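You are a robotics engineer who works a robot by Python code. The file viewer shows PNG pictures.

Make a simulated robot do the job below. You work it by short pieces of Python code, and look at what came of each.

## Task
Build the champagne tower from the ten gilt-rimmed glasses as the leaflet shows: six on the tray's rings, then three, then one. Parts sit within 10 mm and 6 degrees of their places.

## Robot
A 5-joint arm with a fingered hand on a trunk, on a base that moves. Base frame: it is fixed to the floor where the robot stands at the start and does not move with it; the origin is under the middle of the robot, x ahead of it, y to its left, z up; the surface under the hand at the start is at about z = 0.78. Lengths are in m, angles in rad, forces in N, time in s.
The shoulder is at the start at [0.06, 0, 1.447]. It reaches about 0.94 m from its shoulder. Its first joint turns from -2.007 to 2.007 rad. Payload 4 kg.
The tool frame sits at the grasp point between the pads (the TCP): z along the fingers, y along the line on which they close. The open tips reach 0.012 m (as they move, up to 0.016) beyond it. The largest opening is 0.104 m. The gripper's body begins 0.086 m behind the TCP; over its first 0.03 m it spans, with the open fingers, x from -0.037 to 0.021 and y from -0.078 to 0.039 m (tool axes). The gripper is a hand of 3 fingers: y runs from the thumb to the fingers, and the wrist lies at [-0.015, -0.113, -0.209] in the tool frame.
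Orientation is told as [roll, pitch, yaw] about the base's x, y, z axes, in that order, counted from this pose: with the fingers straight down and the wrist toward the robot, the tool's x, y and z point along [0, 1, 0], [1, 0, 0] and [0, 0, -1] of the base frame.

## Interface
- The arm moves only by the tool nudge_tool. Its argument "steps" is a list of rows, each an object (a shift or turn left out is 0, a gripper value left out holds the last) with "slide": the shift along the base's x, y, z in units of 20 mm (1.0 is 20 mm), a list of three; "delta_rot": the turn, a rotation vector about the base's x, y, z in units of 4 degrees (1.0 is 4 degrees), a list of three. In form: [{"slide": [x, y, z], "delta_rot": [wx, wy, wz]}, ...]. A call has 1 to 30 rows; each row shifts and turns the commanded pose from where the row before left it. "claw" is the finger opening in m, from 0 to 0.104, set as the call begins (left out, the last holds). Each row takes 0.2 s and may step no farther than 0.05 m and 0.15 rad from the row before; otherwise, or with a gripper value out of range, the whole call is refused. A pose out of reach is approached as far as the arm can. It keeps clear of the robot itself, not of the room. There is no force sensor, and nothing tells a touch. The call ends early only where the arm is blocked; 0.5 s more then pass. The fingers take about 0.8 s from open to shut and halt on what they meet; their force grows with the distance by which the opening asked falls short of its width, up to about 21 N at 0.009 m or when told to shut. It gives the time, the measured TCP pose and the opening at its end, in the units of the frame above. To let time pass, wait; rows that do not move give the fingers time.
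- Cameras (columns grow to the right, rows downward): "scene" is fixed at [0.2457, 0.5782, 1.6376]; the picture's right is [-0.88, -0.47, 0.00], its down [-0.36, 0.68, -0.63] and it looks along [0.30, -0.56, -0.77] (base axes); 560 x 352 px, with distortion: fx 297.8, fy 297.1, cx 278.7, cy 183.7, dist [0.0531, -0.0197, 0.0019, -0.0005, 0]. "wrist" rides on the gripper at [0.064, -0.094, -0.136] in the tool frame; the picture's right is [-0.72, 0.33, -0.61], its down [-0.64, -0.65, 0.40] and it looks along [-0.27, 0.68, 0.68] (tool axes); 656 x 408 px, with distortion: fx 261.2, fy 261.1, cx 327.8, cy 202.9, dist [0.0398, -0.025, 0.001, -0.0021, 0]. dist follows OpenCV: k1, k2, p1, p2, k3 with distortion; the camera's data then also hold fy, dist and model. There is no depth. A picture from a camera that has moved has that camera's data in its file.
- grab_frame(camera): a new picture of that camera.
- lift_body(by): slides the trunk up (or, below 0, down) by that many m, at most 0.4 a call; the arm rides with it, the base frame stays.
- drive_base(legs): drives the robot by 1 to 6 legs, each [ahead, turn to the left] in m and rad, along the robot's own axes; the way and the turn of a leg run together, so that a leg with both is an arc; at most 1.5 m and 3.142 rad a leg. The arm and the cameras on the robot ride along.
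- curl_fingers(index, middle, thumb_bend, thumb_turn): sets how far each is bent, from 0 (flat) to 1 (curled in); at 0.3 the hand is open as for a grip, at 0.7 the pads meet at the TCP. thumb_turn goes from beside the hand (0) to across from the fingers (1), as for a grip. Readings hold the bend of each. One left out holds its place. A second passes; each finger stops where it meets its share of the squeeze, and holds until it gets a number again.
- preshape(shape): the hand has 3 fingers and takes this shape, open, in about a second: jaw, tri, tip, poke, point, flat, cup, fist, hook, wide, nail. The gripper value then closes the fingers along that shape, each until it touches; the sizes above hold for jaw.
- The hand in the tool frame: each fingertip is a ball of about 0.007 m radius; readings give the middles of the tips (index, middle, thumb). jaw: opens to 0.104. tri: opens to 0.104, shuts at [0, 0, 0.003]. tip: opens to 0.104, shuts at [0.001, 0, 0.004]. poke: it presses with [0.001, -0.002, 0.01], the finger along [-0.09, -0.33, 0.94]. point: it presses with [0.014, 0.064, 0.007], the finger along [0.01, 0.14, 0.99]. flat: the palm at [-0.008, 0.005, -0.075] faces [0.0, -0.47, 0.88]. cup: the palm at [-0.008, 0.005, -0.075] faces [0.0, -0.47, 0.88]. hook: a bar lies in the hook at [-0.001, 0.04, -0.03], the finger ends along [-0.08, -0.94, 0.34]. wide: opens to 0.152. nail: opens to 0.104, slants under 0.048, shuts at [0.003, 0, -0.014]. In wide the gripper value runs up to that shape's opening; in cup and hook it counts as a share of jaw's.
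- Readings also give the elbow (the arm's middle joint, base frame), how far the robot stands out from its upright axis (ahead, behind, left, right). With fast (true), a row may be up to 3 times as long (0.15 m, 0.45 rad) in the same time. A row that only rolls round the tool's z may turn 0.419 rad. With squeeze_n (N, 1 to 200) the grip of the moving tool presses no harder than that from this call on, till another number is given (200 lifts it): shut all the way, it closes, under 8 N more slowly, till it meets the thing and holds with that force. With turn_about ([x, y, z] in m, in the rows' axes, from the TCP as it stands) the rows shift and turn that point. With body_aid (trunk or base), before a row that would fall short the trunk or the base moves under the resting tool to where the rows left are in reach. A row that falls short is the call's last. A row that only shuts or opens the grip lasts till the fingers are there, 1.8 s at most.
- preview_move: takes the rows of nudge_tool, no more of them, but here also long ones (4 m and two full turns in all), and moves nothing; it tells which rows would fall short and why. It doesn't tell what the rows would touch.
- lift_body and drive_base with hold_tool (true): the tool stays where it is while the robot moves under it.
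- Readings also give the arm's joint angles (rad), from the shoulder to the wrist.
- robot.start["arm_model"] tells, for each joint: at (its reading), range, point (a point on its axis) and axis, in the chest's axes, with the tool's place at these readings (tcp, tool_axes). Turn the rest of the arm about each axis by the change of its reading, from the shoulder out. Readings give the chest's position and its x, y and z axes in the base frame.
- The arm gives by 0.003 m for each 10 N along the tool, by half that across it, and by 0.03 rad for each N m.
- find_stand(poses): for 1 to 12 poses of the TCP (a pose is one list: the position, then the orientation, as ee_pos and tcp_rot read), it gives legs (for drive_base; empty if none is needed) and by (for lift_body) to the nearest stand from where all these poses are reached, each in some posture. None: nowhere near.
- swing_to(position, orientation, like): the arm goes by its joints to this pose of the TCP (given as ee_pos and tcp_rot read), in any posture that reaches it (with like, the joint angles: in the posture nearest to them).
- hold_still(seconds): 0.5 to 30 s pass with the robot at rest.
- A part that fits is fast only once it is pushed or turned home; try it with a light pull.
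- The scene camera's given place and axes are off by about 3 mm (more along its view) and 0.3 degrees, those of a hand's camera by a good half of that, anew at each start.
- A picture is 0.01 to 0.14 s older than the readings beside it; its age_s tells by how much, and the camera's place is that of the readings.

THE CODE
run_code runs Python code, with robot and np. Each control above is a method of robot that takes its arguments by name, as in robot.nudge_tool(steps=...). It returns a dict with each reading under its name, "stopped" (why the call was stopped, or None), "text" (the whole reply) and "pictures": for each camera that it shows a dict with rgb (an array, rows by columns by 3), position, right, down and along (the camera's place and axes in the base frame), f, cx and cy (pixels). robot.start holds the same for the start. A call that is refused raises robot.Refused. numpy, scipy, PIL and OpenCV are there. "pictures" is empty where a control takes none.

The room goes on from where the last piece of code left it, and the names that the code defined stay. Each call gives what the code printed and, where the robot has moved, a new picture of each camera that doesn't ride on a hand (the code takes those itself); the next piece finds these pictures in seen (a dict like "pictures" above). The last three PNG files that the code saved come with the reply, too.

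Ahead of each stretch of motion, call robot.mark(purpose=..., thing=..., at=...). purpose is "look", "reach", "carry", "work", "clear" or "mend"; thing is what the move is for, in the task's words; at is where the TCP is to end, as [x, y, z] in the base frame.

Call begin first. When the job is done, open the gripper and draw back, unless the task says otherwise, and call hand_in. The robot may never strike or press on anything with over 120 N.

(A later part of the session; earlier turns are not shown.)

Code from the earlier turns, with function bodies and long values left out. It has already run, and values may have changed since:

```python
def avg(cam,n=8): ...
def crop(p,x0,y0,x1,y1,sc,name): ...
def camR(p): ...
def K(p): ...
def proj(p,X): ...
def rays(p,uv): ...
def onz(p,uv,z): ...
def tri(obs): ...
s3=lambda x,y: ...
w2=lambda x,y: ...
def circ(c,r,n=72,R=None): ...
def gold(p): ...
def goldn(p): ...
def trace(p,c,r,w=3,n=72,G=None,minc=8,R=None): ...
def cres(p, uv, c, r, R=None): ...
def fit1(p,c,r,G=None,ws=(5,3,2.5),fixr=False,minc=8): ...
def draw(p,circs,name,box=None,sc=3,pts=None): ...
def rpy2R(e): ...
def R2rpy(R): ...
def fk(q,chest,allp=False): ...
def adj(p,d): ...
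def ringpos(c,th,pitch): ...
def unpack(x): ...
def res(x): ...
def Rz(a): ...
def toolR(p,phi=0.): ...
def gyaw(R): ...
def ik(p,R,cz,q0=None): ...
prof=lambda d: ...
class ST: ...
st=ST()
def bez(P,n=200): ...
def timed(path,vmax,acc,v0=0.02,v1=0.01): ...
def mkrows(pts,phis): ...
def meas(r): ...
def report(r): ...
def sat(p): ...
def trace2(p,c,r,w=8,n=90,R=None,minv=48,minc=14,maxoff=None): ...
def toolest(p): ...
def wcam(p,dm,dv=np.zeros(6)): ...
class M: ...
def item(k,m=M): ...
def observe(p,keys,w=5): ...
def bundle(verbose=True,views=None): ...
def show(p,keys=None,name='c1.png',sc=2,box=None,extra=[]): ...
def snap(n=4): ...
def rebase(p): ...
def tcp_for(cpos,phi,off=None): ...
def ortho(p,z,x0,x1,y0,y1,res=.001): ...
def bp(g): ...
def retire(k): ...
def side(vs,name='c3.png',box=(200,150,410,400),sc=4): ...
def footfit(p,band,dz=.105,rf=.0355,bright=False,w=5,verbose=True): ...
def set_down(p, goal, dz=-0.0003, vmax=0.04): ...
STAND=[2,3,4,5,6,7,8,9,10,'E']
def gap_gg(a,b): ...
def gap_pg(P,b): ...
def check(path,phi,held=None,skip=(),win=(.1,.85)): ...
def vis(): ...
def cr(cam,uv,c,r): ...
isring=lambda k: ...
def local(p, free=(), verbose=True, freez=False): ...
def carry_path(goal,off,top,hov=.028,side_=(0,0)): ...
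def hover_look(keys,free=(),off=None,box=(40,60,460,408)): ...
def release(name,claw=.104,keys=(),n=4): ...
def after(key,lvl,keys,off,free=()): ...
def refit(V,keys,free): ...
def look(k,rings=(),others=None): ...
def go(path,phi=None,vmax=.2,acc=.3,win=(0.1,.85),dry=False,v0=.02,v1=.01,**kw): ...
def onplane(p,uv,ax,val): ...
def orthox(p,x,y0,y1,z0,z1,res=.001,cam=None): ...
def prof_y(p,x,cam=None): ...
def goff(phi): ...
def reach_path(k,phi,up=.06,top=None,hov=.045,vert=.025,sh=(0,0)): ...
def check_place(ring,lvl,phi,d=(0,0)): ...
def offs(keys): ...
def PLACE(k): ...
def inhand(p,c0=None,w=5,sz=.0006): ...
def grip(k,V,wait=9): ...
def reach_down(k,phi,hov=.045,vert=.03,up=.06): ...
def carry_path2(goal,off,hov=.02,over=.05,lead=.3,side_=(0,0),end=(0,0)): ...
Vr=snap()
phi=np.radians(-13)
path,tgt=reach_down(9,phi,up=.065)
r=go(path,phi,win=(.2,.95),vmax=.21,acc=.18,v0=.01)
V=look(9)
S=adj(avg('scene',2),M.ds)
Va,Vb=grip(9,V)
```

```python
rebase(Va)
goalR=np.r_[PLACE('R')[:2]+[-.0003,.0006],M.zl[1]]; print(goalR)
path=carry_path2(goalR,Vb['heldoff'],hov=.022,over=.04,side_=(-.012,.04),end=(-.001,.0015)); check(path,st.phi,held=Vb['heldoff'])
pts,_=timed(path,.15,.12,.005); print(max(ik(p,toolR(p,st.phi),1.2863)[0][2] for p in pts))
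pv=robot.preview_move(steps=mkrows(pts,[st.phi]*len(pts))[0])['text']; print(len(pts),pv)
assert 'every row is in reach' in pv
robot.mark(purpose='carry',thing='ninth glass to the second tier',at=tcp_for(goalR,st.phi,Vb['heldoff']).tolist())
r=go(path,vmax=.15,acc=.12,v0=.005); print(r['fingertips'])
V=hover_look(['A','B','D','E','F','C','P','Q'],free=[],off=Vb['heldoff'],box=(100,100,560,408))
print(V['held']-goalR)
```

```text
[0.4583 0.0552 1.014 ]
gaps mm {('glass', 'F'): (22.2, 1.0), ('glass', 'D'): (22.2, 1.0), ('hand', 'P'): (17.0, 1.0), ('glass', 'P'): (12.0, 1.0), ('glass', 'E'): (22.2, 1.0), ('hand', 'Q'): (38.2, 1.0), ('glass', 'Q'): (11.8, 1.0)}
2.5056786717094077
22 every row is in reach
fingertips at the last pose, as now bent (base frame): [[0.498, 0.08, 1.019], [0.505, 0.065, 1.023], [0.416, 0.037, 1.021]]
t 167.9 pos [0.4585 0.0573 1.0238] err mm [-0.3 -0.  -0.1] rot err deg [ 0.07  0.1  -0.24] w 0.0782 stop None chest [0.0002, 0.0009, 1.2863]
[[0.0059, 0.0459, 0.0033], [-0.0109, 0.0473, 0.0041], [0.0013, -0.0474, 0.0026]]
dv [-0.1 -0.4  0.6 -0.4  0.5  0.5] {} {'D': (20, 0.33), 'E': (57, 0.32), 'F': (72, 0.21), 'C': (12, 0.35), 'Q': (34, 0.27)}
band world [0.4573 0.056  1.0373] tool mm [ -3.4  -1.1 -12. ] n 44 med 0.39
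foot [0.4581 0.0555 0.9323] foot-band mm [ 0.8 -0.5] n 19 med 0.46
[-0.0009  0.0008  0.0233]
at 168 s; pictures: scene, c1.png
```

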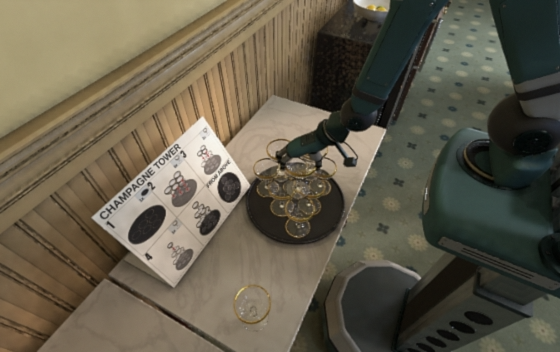

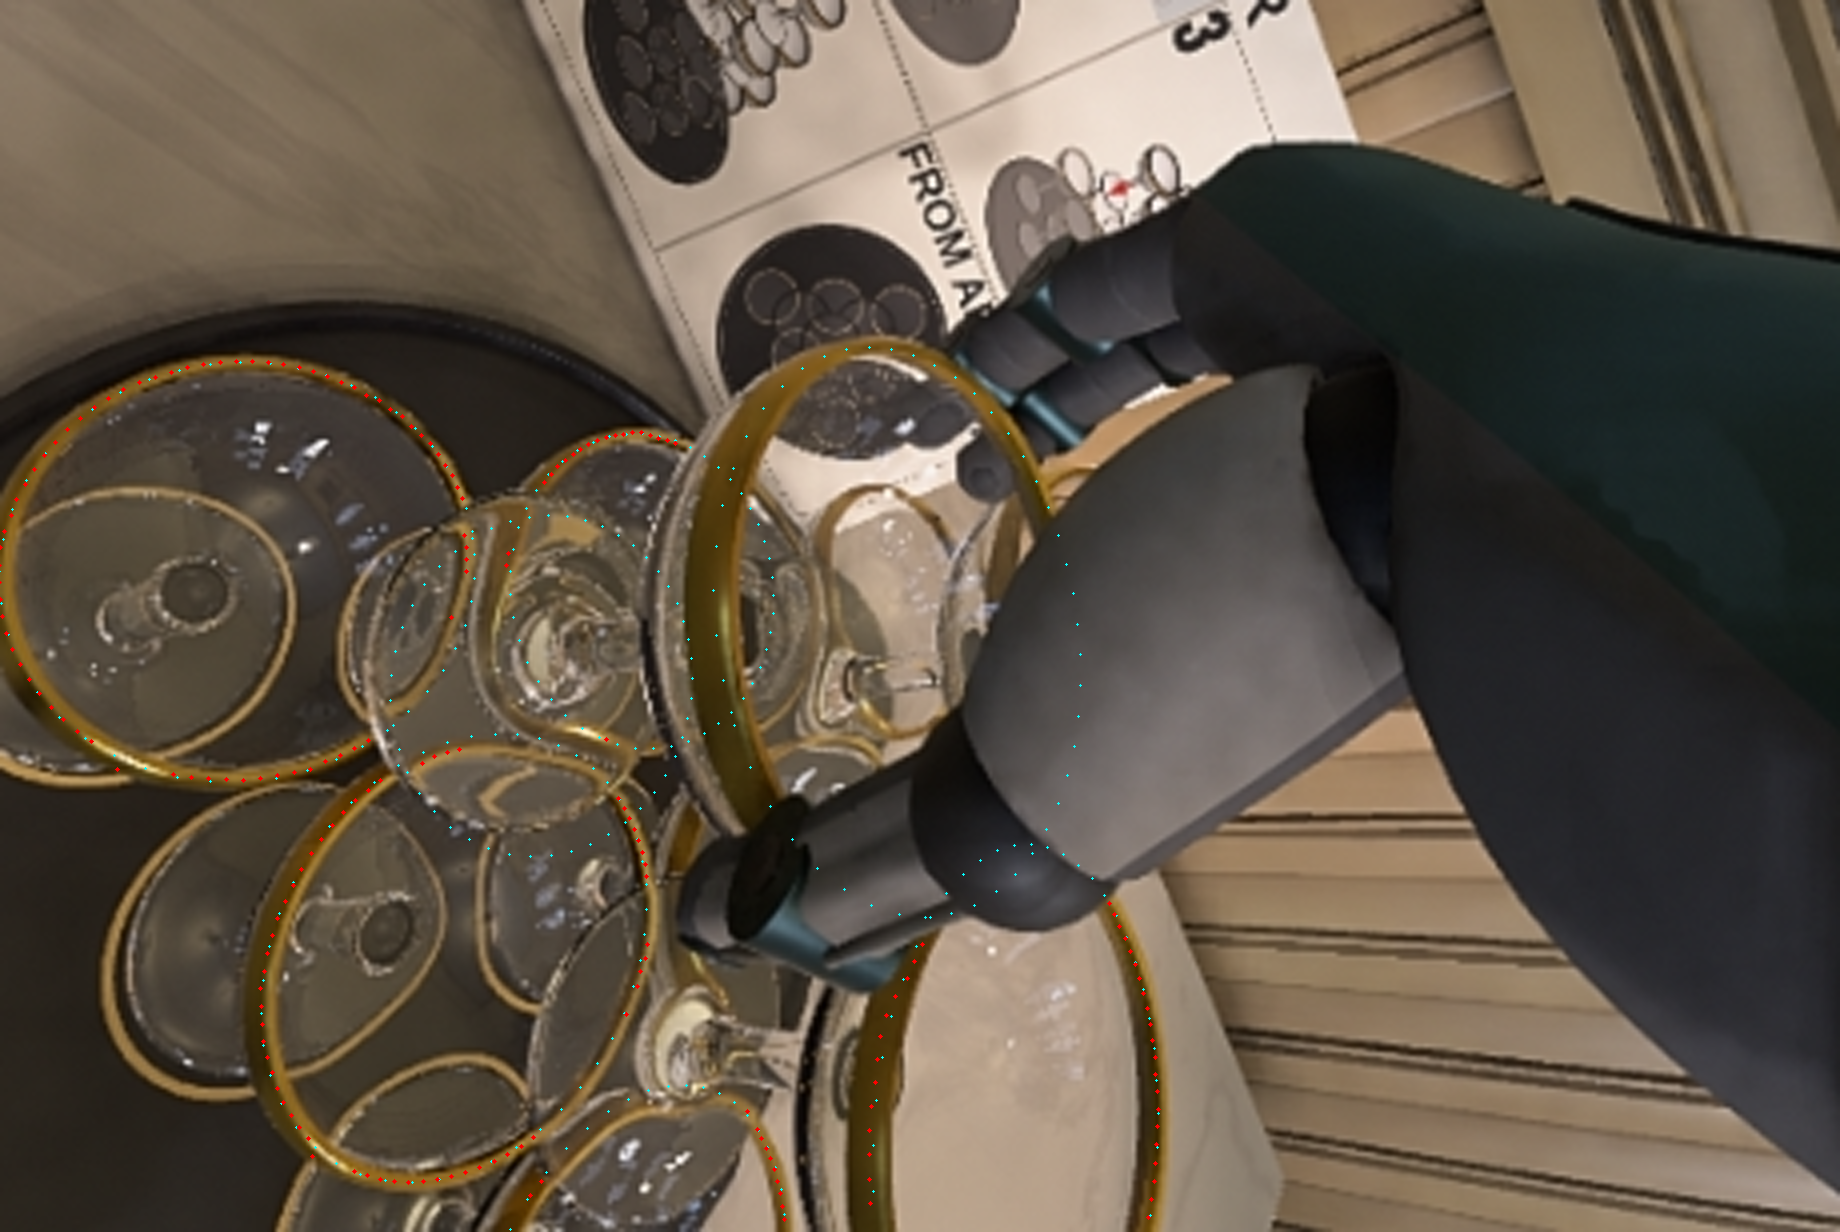

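```python
r=set_down(V,goalR+[-.0003,.0003,0],dz=.0005,vmax=.025); print(r['fingertips'])
Vp=snap(); refit(Vp,['D','E','F','Q'],[]); inhand(Vp,V['heldoff']); footfit(Vp,Vp['held'])
assert abs(Vp['held'][2]-M.zl[1])<.0025 and np.linalg.norm(Vp['held'][:2]-goalR[:2])<.004
release('ninth glass',claw=.102,n=1)
M.G['R']=[*Vp['held'][:2],1]; STAND.append('R')
Vr=snap(); refit(Vr,['D','E','F','Q','R'],['R']); offs('ABCDEFPQR')
tw=Vr['ep']+Vr['dv'][:3]+Vr['tips']@Vr['eR'].T
for k in 'RPQ': print(k,np.round(np.linalg.norm(tw[:,:2]-M.G[k][:2],axis=1)*1e3,1))
side([Vp,Vr],box=(150,120,410,408),sc=3.2)
```

```text
shift mm [  0.6  -0.5 -22.8]
t 169.4 pos [0.4591 0.0567 1.0018] err mm [ 0.4  0.1 -0.3] rot err deg [ 0.1   0.04 -0.14] w 0.0781 stop None chest [-0.0003, 0.0011, 1.2864]
[[0.0059, 0.0459, 0.0033], [-0.0109, 0.0473, 0.0041], [0.0013, -0.0474, 0.0026]]
dv [ 0.5 -0.5  0.2 -0.3 -0.2 -1. ] {} {'D': (24, 0.28), 'E': (52, 0.44), 'F': (70, 0.3), 'Q': (26, 0.34)}
band world [0.4577 0.0557 1.0155] tool mm [ -3.   -1.8 -12.6] n 43 med 0.39
foot [0.4571 0.0616 0.9105] foot-band mm [-0.6  5.9] n 39 med 0.45
t 174.5 pos [0.4598 0.0583 1.0011] err mm [ 1.1  1.7 -1. ] rot err deg [ 0.08  0.1  -0.14] w 0.0964 stop None chest [0.0, 0.0009, 1.2863]
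[[0.0049, 0.058, 0.0031], [-0.0112, 0.0584, 0.004], [0.0004, -0.0586, 0.0018]] [0.31, 0.31, 0.34, 0.97]
dv [-0.2 -1.6 -0.2 -0.3  0.6 -0.3] {'R': [0.4579, 0.0584]} {'D': (26, 0.24), 'E': (56, 0.41), 'F': (74, 0.29), 'Q': (30, 0.32), 'R': (44, 0.36)}
{'A': [3.1, -1.2], 'B': [2.3, -1.9], 'C': [-1.5, 0.8], 'D': [0.0, 1.6], 'E': [1.8, 1.0], 'F': [-2.0, 1.2], 'P': [0.7, -0.0], 'Q': [-0.5, -0.5], 'R': [-0.7, 3.7]}
R [58.6 60.6 58.1]
P [ 81.8  65.9 137.1]
Q [134.2 124.2  89.4]
at 175 s; pictures: scene, c3.png
```

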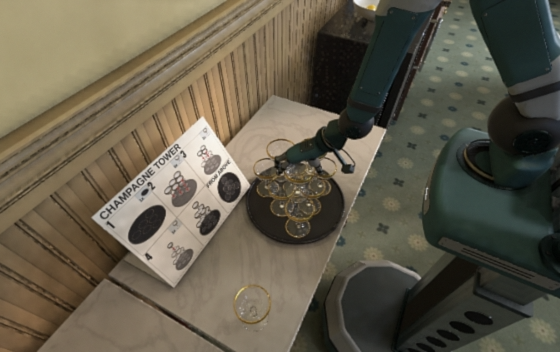

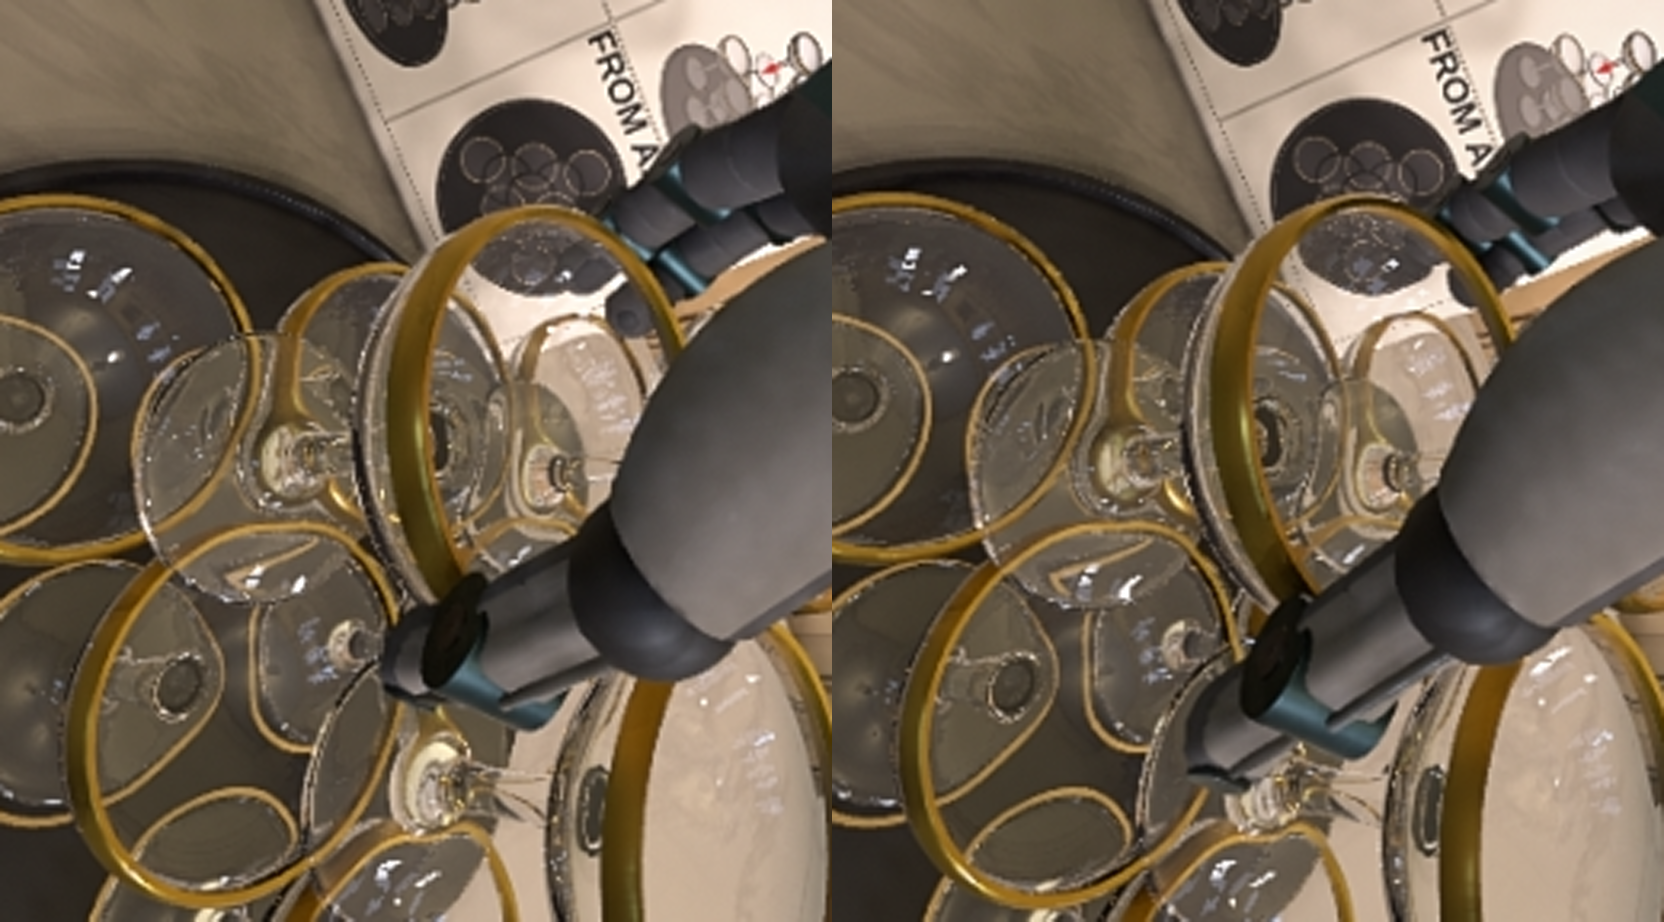

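```python
rebase(Vr)
path,tgt=reach_down(10,0.,up=.06); check(path,0.,win=(.2,.9))
pts,u=timed(path,.2,.18,.01); a=np.clip((u-.2)/.7,0,1); pv=robot.preview_move(steps=mkrows(pts,st.phi*(1-3*a*a+2*a**3))[0])['text']; print(pv)
assert 'every row is in reach' in pv
robot.mark(purpose='reach',thing='tenth glass',at=tgt.tolist())
r=go(path,0.,win=(.2,.9),vmax=.2,acc=.18,v0=.01); print(r['fingertips'])
V=look(10)
S=adj(avg('scene',2),M.ds); draw(S,[item(k) for k in STAND],'c2.png',(220,110,360,250),8)
```

```text
gaps mm {('hand', 'P'): (14.1, 0.02), ('hand', 'Q'): (36.1, 0.02), ('hand', 'R'): (5.3, 0.0), ('hand', 10): (25.0, 1.0)}
every row is in reach
fingertips at the last pose, as now bent (base frame): [[0.449, 0.451, 0.924], [0.462, 0.439, 0.923], [0.374, 0.361, 0.925]]
t 178.2 pos [0.4149 0.4042 0.9279] err mm [ 0.9 -0.3  0.5] rot err deg [-0.07 -0.17  0.  ] w 0.0964 stop None chest [0.0001, 0.0012, 1.2863]
[[0.0049, 0.058, 0.0031], [-0.0112, 0.0584, 0.004], [0.0004, -0.0586, 0.0018]]
dv [-0.  -0.  -0.1 -0.1  0.1 -0. ] {10: [0.4149, 0.4025]} {10: (57, 0.19)}
glass 10 [0.4149 0.4025 0.8922] in tool mm [-1.4 -1.3 35.8]
scene std 0.3994309726731602
at 178 s; pictures: scene, c1.png, c2.png
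```

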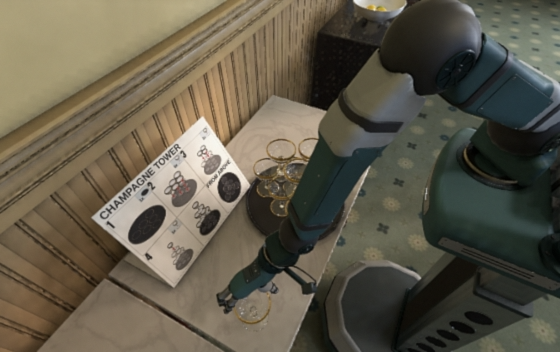

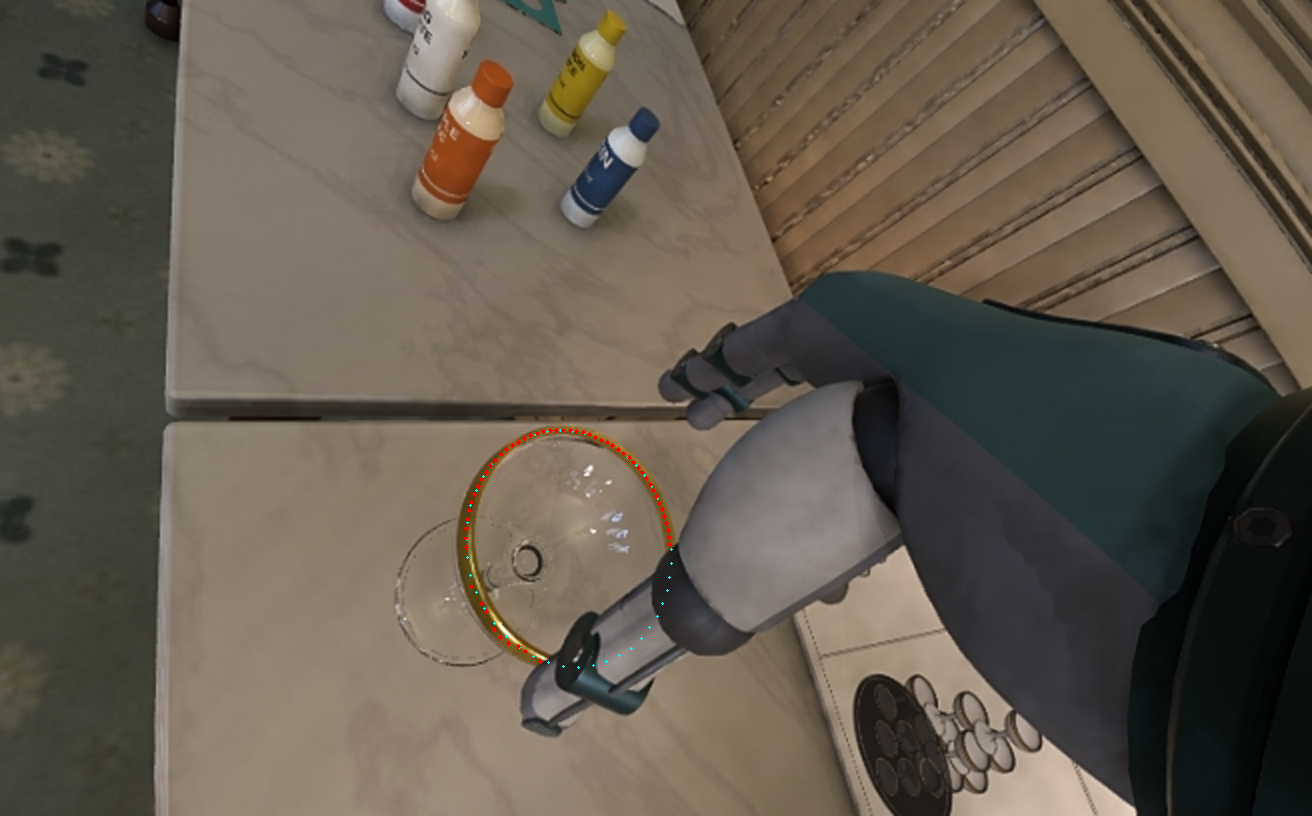

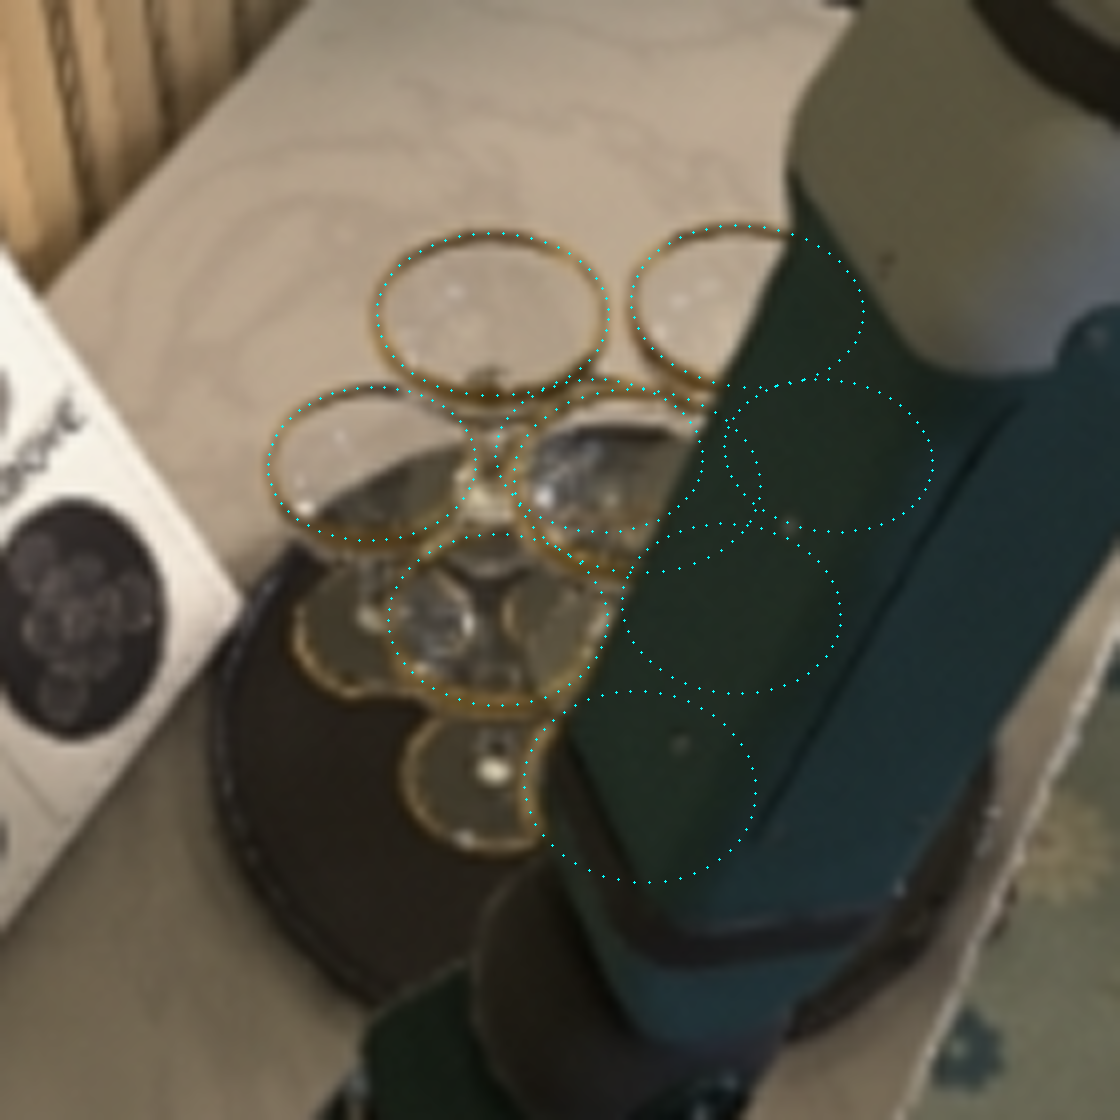

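```python
Va,Vb=grip(10,V)
```

```text
gaps mm {('hand', 10): (4.7, 1.0)}
t 179.5 pos [0.415  0.4046 0.8824] err mm [-0.1  0.2  0. ] rot err deg [-0.07 -0.16  0.1 ] w 0.0964 stop None chest [0.0001, 0.0012, 1.2863]
band world [0.4144 0.4026 0.8922] tool mm [ -1.4  -1.7 -10. ] n 49 med 0.14
foot [0.4139 0.4027 0.7872] foot-band mm [-0.5  0.1] n 45 med 0.06
t 182.1 pos [0.4148 0.4045 0.8824] err mm [-0.3  0.1  0. ] rot err deg [ 0.01 -0.24  0.1 ] w 0.0817 stop None chest [0.0, 0.0011, 1.2863]
[[0.0056, 0.0464, 0.0037], [-0.0109, 0.0458, 0.0035], [-0.0003, -0.0479, 0.0037]] [0.4, 0.4, 0.38, 0.99]
band world [0.4144 0.403  0.8931] tool mm [ -1.1  -1.3 -10.9] n 47 med 0.16
foot [0.4136 0.4027 0.7881] foot-band mm [-0.9 -0.3] n 46 med 0.07
at 182 s; pictures: scene, c3.png
```

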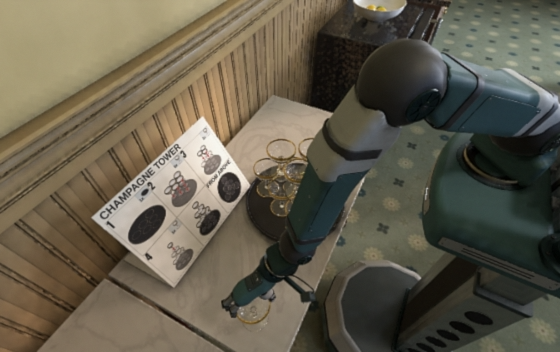

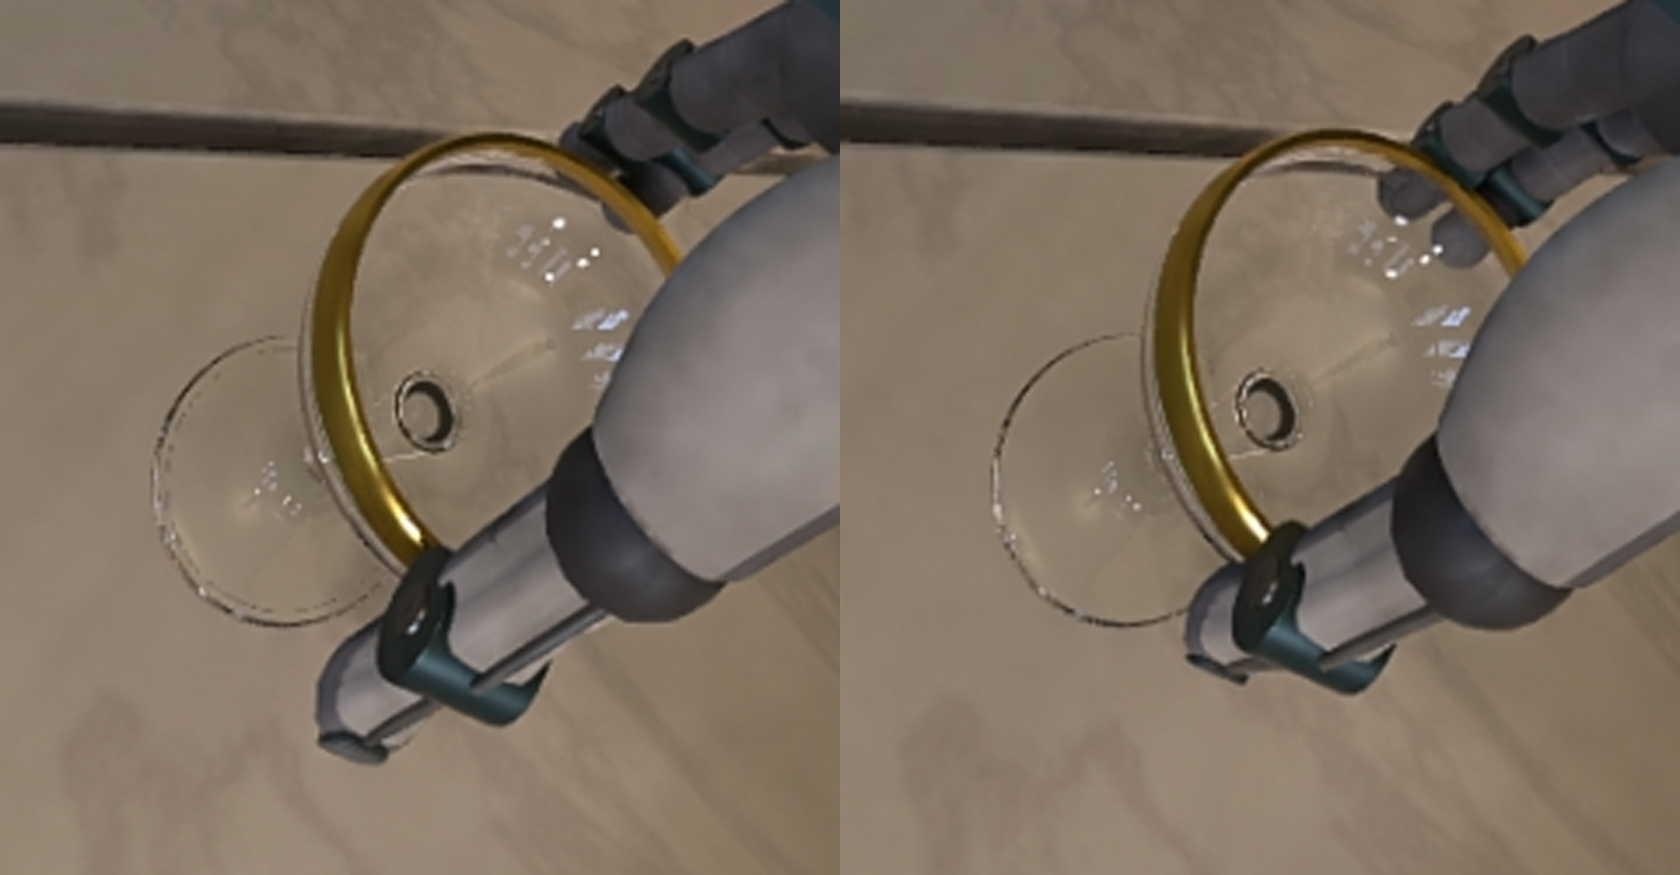

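```python
rebase(Va)
goalT=np.r_[PLACE('T')[:2]+[0,.001],M.zl[2]]; print(goalT)
path=carry_path2(goalT,Vb['heldoff'],hov=.02,over=.05,lead=.25); check(path,st.phi,held=Vb['heldoff'])
pts,_=timed(path,.15,.12,.005); print(max(ik(p,toolR(p,st.phi),1.2863)[0][2] for p in pts))
pv=robot.preview_move(steps=mkrows(pts,[st.phi]*len(pts))[0])['text']; print(len(pts),pv)
assert 'every row is in reach' in pv
g_=min(gap_gg(p+toolR(p,0)@Vb['heldoff'],item(k)[0]) for p in path[::4] for k in STAND); assert g_>.015,g_
robot.mark(purpose='carry',thing='tenth glass to the top',at=tcp_for(goalT,st.phi,Vb['heldoff']).tolist())
r=go(path,vmax=.15,acc=.12,v0=.005); print(r['fingertips'])
V=hover_look(['D','F','P','Q','R'],free=['R'],off=Vb['heldoff'],box=(60,100,520,408))
print(V['held']-goalT); offs('PQR')
```

```text
[0.4861 0.009  1.127 ]
gaps mm {('glass', 'R'): (20.2, 1.0), ('glass', 'P'): (20.2, 1.0), ('glass', 'Q'): (20.2, 1.0)}
2.4074217431391993
25 every row is in reach
fingertips at the last pose, as now bent (base frame): [[0.533, 0.015, 1.131], [0.533, -0.002, 1.131], [0.439, 0.01, 1.133]]
t 187.4 pos [0.4865 0.0098 1.1353] err mm [-0.9 -0.2 -0.8] rot err deg [ 0.12  0.11 -0.13] w 0.0803 stop None chest [0.0002, 0.0008, 1.2863]
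[[0.0064, 0.0447, 0.0048], [-0.0111, 0.0456, 0.0041], [-0.0003, -0.0479, 0.0037]]
dv [-0.4 -0.2  0.6 -1.1 -1.3 -0.8] {'R': [0.4592, 0.0582]} {'D': (27, 2.41), 'F': (61, 0.28), 'P': (29, 0.48), 'Q': (52, 0.96), 'R': (69, 0.4)}
band world [0.4846 0.0086 1.147 ] tool mm [ -1.1  -1.3 -10.8] n 48 med 0.22
foot [0.4838 0.009  1.042 ] foot-band mm [-0.9  0.3] n 40 med 0.36
[-0.0014 -0.0003  0.02  ]
{'P': [0.7, -0.0], 'Q': [-0.5, -0.5], 'R': [0.7, 3.6]}
at 187 s; pictures: scene, c1.png
```

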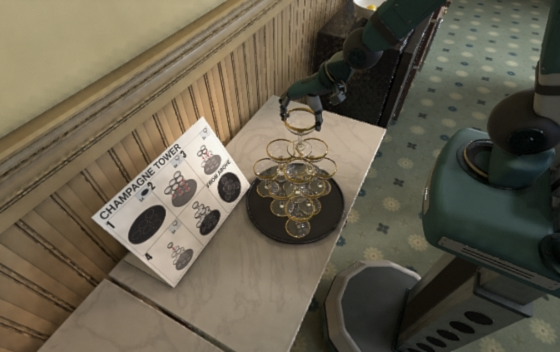

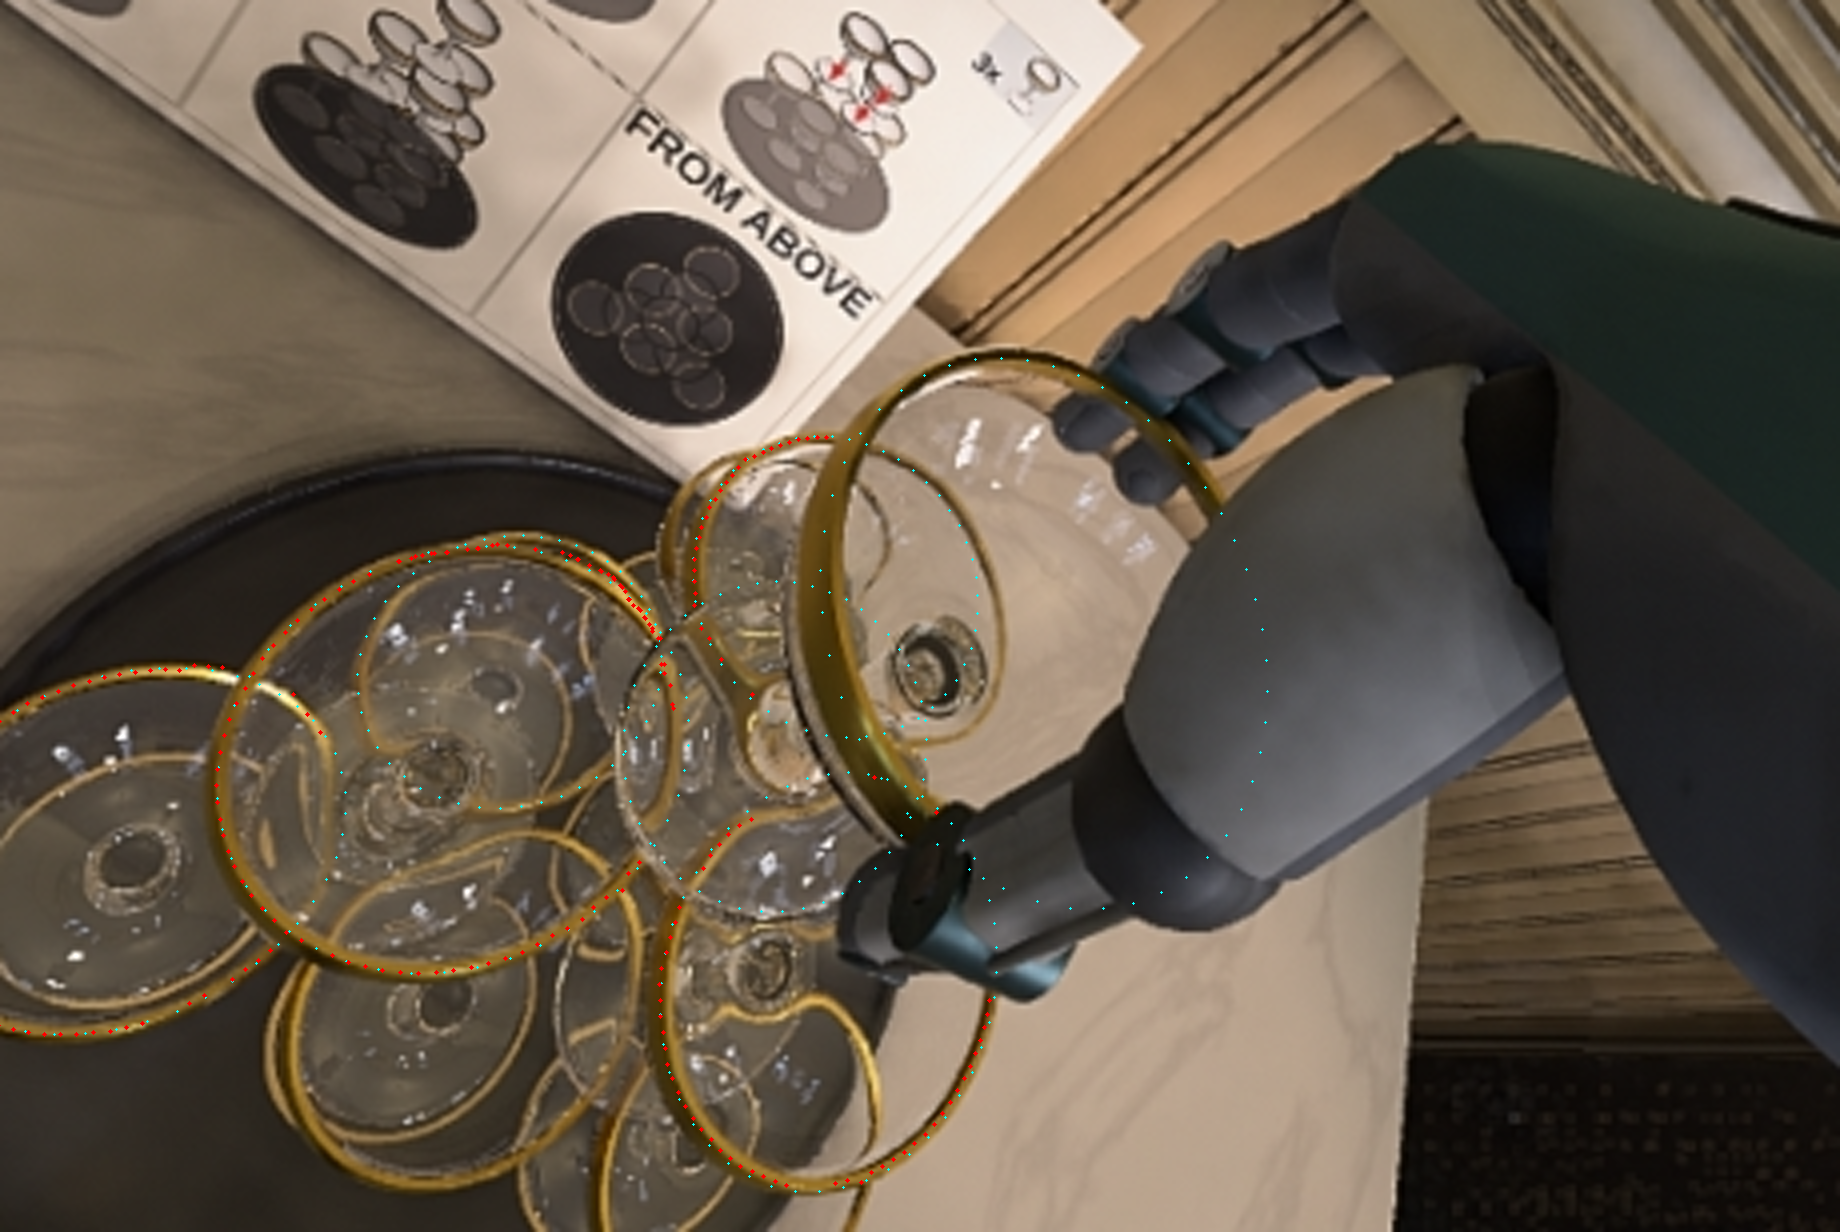

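```python
r=set_down(V,goalT+[.0006,0,0],dz=.0004,vmax=.022); print(r['fingertips'])
Vp=snap(); refit(Vp,['F','P','Q','R'],[]); inhand(Vp,V['heldoff']); footfit(Vp,Vp['held'])
assert abs(Vp['held'][2]-M.zl[2])<.0025 and np.linalg.norm(Vp['held'][:2]-goalT[:2])<.004
release('tenth glass',claw=.102,n=1)
M.G['T']=[*Vp['held'][:2],2]; STAND.append('T')
Vr=snap(); refit(Vr,['F','P','Q','R','T'],['T','Q','R']); offs('ABCDEFPQRT')
tw=Vr['ep']+Vr['dv'][:3]+Vr['tips']@Vr['eR'].T
print(np.round(np.linalg.norm(tw[:,:2]-M.G['T'][:2],axis=1)*1e3,1))
inhand(Vr,Vp['heldoff'],sz=.002); footfit(Vr,Vr['held'])
side([Vp,Vr],box=(150,120,410,408),sc=3.2)
```

```text
shift mm [  2.    0.3 -19.6]
t 188.9 pos [0.489  0.0102 1.1144] err mm [ 1.   0.1 -2.2] rot err deg [ 0.12  0.11 -0.02] w 0.0803 stop None chest [0.0002, 0.0009, 1.2863]
[[0.0064, 0.0447, 0.0048], [-0.0111, 0.0456, 0.0041], [0.0003, -0.0481, 0.0028]]
dv [-0.6 -0.6  0.6 -1.1 -0.7 -0.5] {} {'F': (65, 0.24), 'P': (29, 0.38), 'Q': (40, 1.04), 'R': (72, 0.33)}
band world [0.4871 0.0093 1.1263] tool mm [ -1.   -1.1 -10.6] n 49 med 0.22
foot [0.4854 0.0094 1.0213] foot-band mm [-1.7  0.1] n 33 med 0.34
t 194.1 pos [0.4885 0.0099 1.1156] err mm [ 0.5 -0.2 -1. ] rot err deg [ 0.11 -0.   -0.02] w 0.0967 stop None chest [0.0, 0.0009, 1.2863]
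[[0.0063, 0.0568, 0.0025], [-0.0118, 0.0581, 0.0045], [-0.0004, -0.0584, 0.0025]] [0.31, 0.31, 0.34, 0.97]
dv [-0.1  0.2  0.4 -0.9 -0.5  0.5] {'T': [0.4852, 0.0111], 'Q': [0.4602, -0.0394], 'R': [0.4594, 0.0582]} {'F': (65, 0.17), 'P': (28, 0.6), 'Q': (47, 0.3), 'R': (73, 0.32), 'T': (45, 0.15)}
{'A': [3.1, -1.2], 'B': [2.3, -1.9], 'C': [-1.5, 0.8], 'D': [0.0, 1.6], 'E': [1.8, 1.0], 'F': [-2.0, 1.2], 'P': [0.7, -0.0], 'Q': [0.8, -0.2], 'R': [0.8, 3.6], 'T': [-0.9, 3.1]}
[60.2 62.5 55.3]
band world [0.4864 0.0109 1.1257] tool mm [ 0.7 -2.  -9.2] n 50 med 0.19
foot [0.4866 0.0117 1.0207] foot-band mm [0.2 0.8] n 42 med 0.46
at 194 s; pictures: scene, c3.png
```

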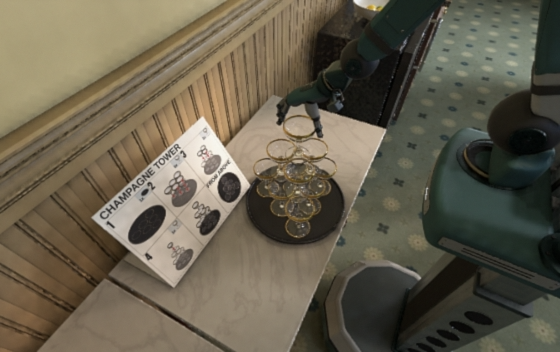

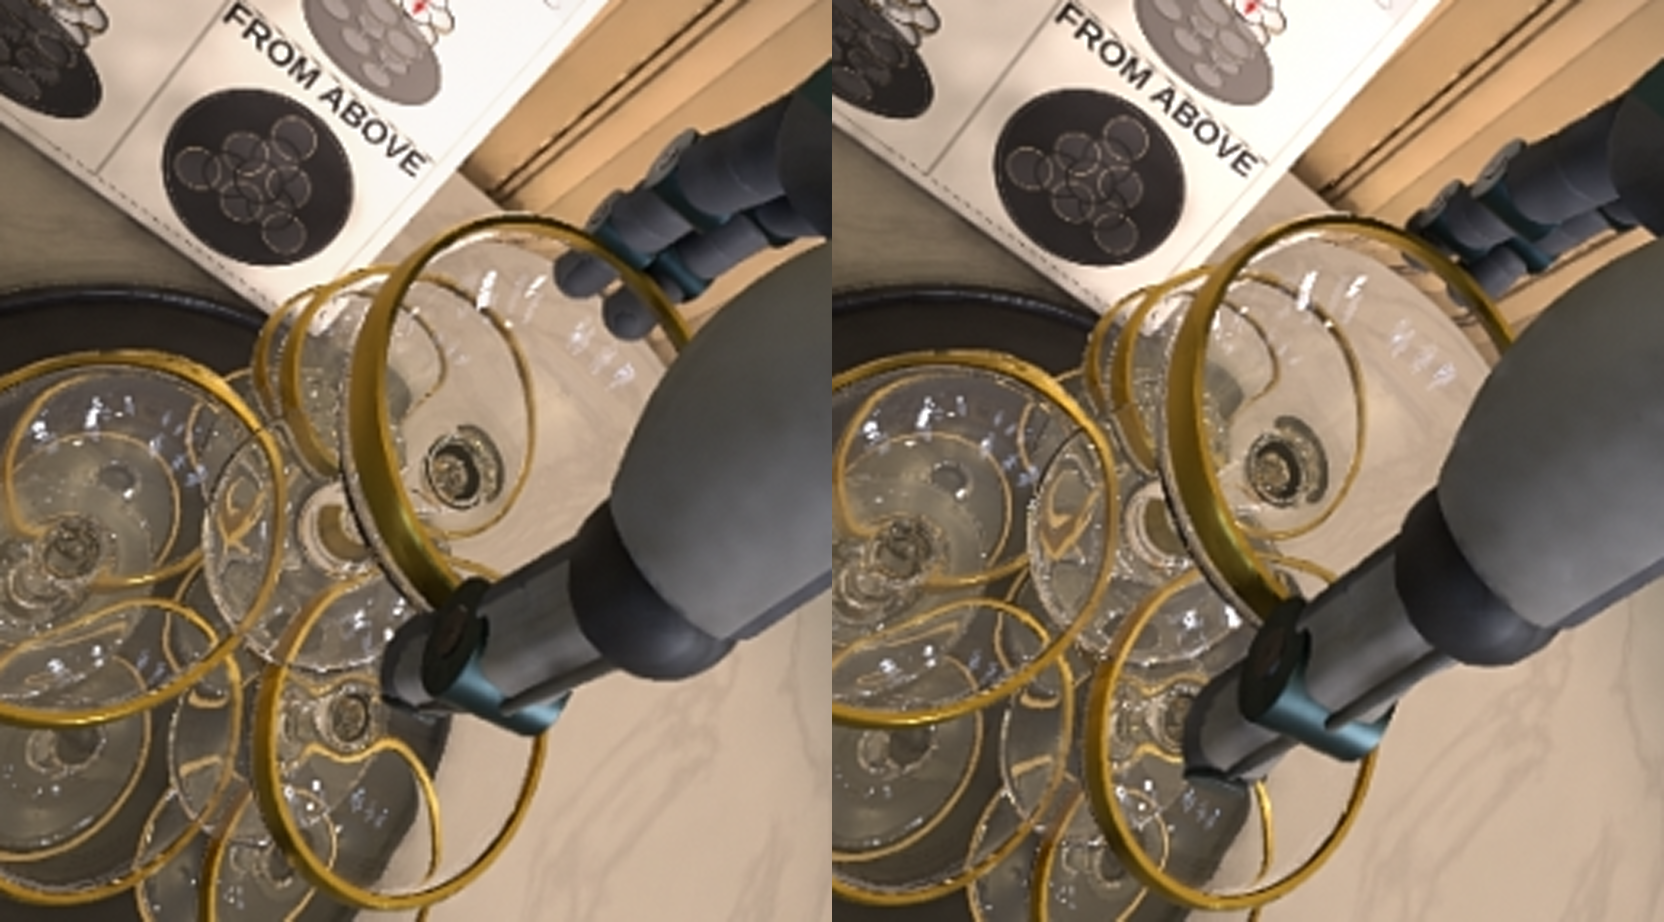

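```python
rebase(Vr)
a=st.p; a0=a+[-.001,0,.004]; a1=a+[-.001,0,.035]; end=np.array([.385,-.215,1.21])
path=np.r_[bez([a,a0],4)[:-1],bez([a0,a1],12)[:-1],bez([a1,a1+[0,0,.05],a1+[-.02,-.08,.075],end])]
check(path,0.)
pts,_=timed(path,.16,.15,.008); pv=robot.preview_move(steps=mkrows(pts,[0.]*len(pts))[0])['text']; print(pv)
assert 'every row is in reach' in pv
robot.mark(purpose='clear',thing='champagne tower',at=end.tolist())
r=go(path,0.,vmax=.16,acc=.15,v0=.008)
Vf=snap(); 
Sf=avg('scene',3); Sa=adj(Sf,M.ds)
ideal=[(np.r_[PLACE(k)[:2],M.zl[M.G[k][2]]],M.rg) for k in 'ABCDEFPQRT']
draw(Sa,ideal,'c2.png',(235,100,355,250),8)
draw(wcam(Vf,M.dm),ideal,'c1.png',(0,0,400,408),3)
```

```text
gaps mm {('hand', 'T'): (3.0, 0.0)}
every row is in reach
fingertips at the last pose, as now bent (base frame): [[0.435, -0.244, 1.206], [0.426, -0.258, 1.205], [0.338, -0.181, 1.207]]
t 197.7 pos [ 0.3859 -0.2151  1.2081] err mm [ 0.9 -0.1 -1.9] rot err deg [ 0.09 -0.07 -0.28] w 0.0967 stop None chest [0.0, 0.0009, 1.2863]
scene std 0.5380310001018095
at 198 s; pictures: scene, c2.png, c1.png
```

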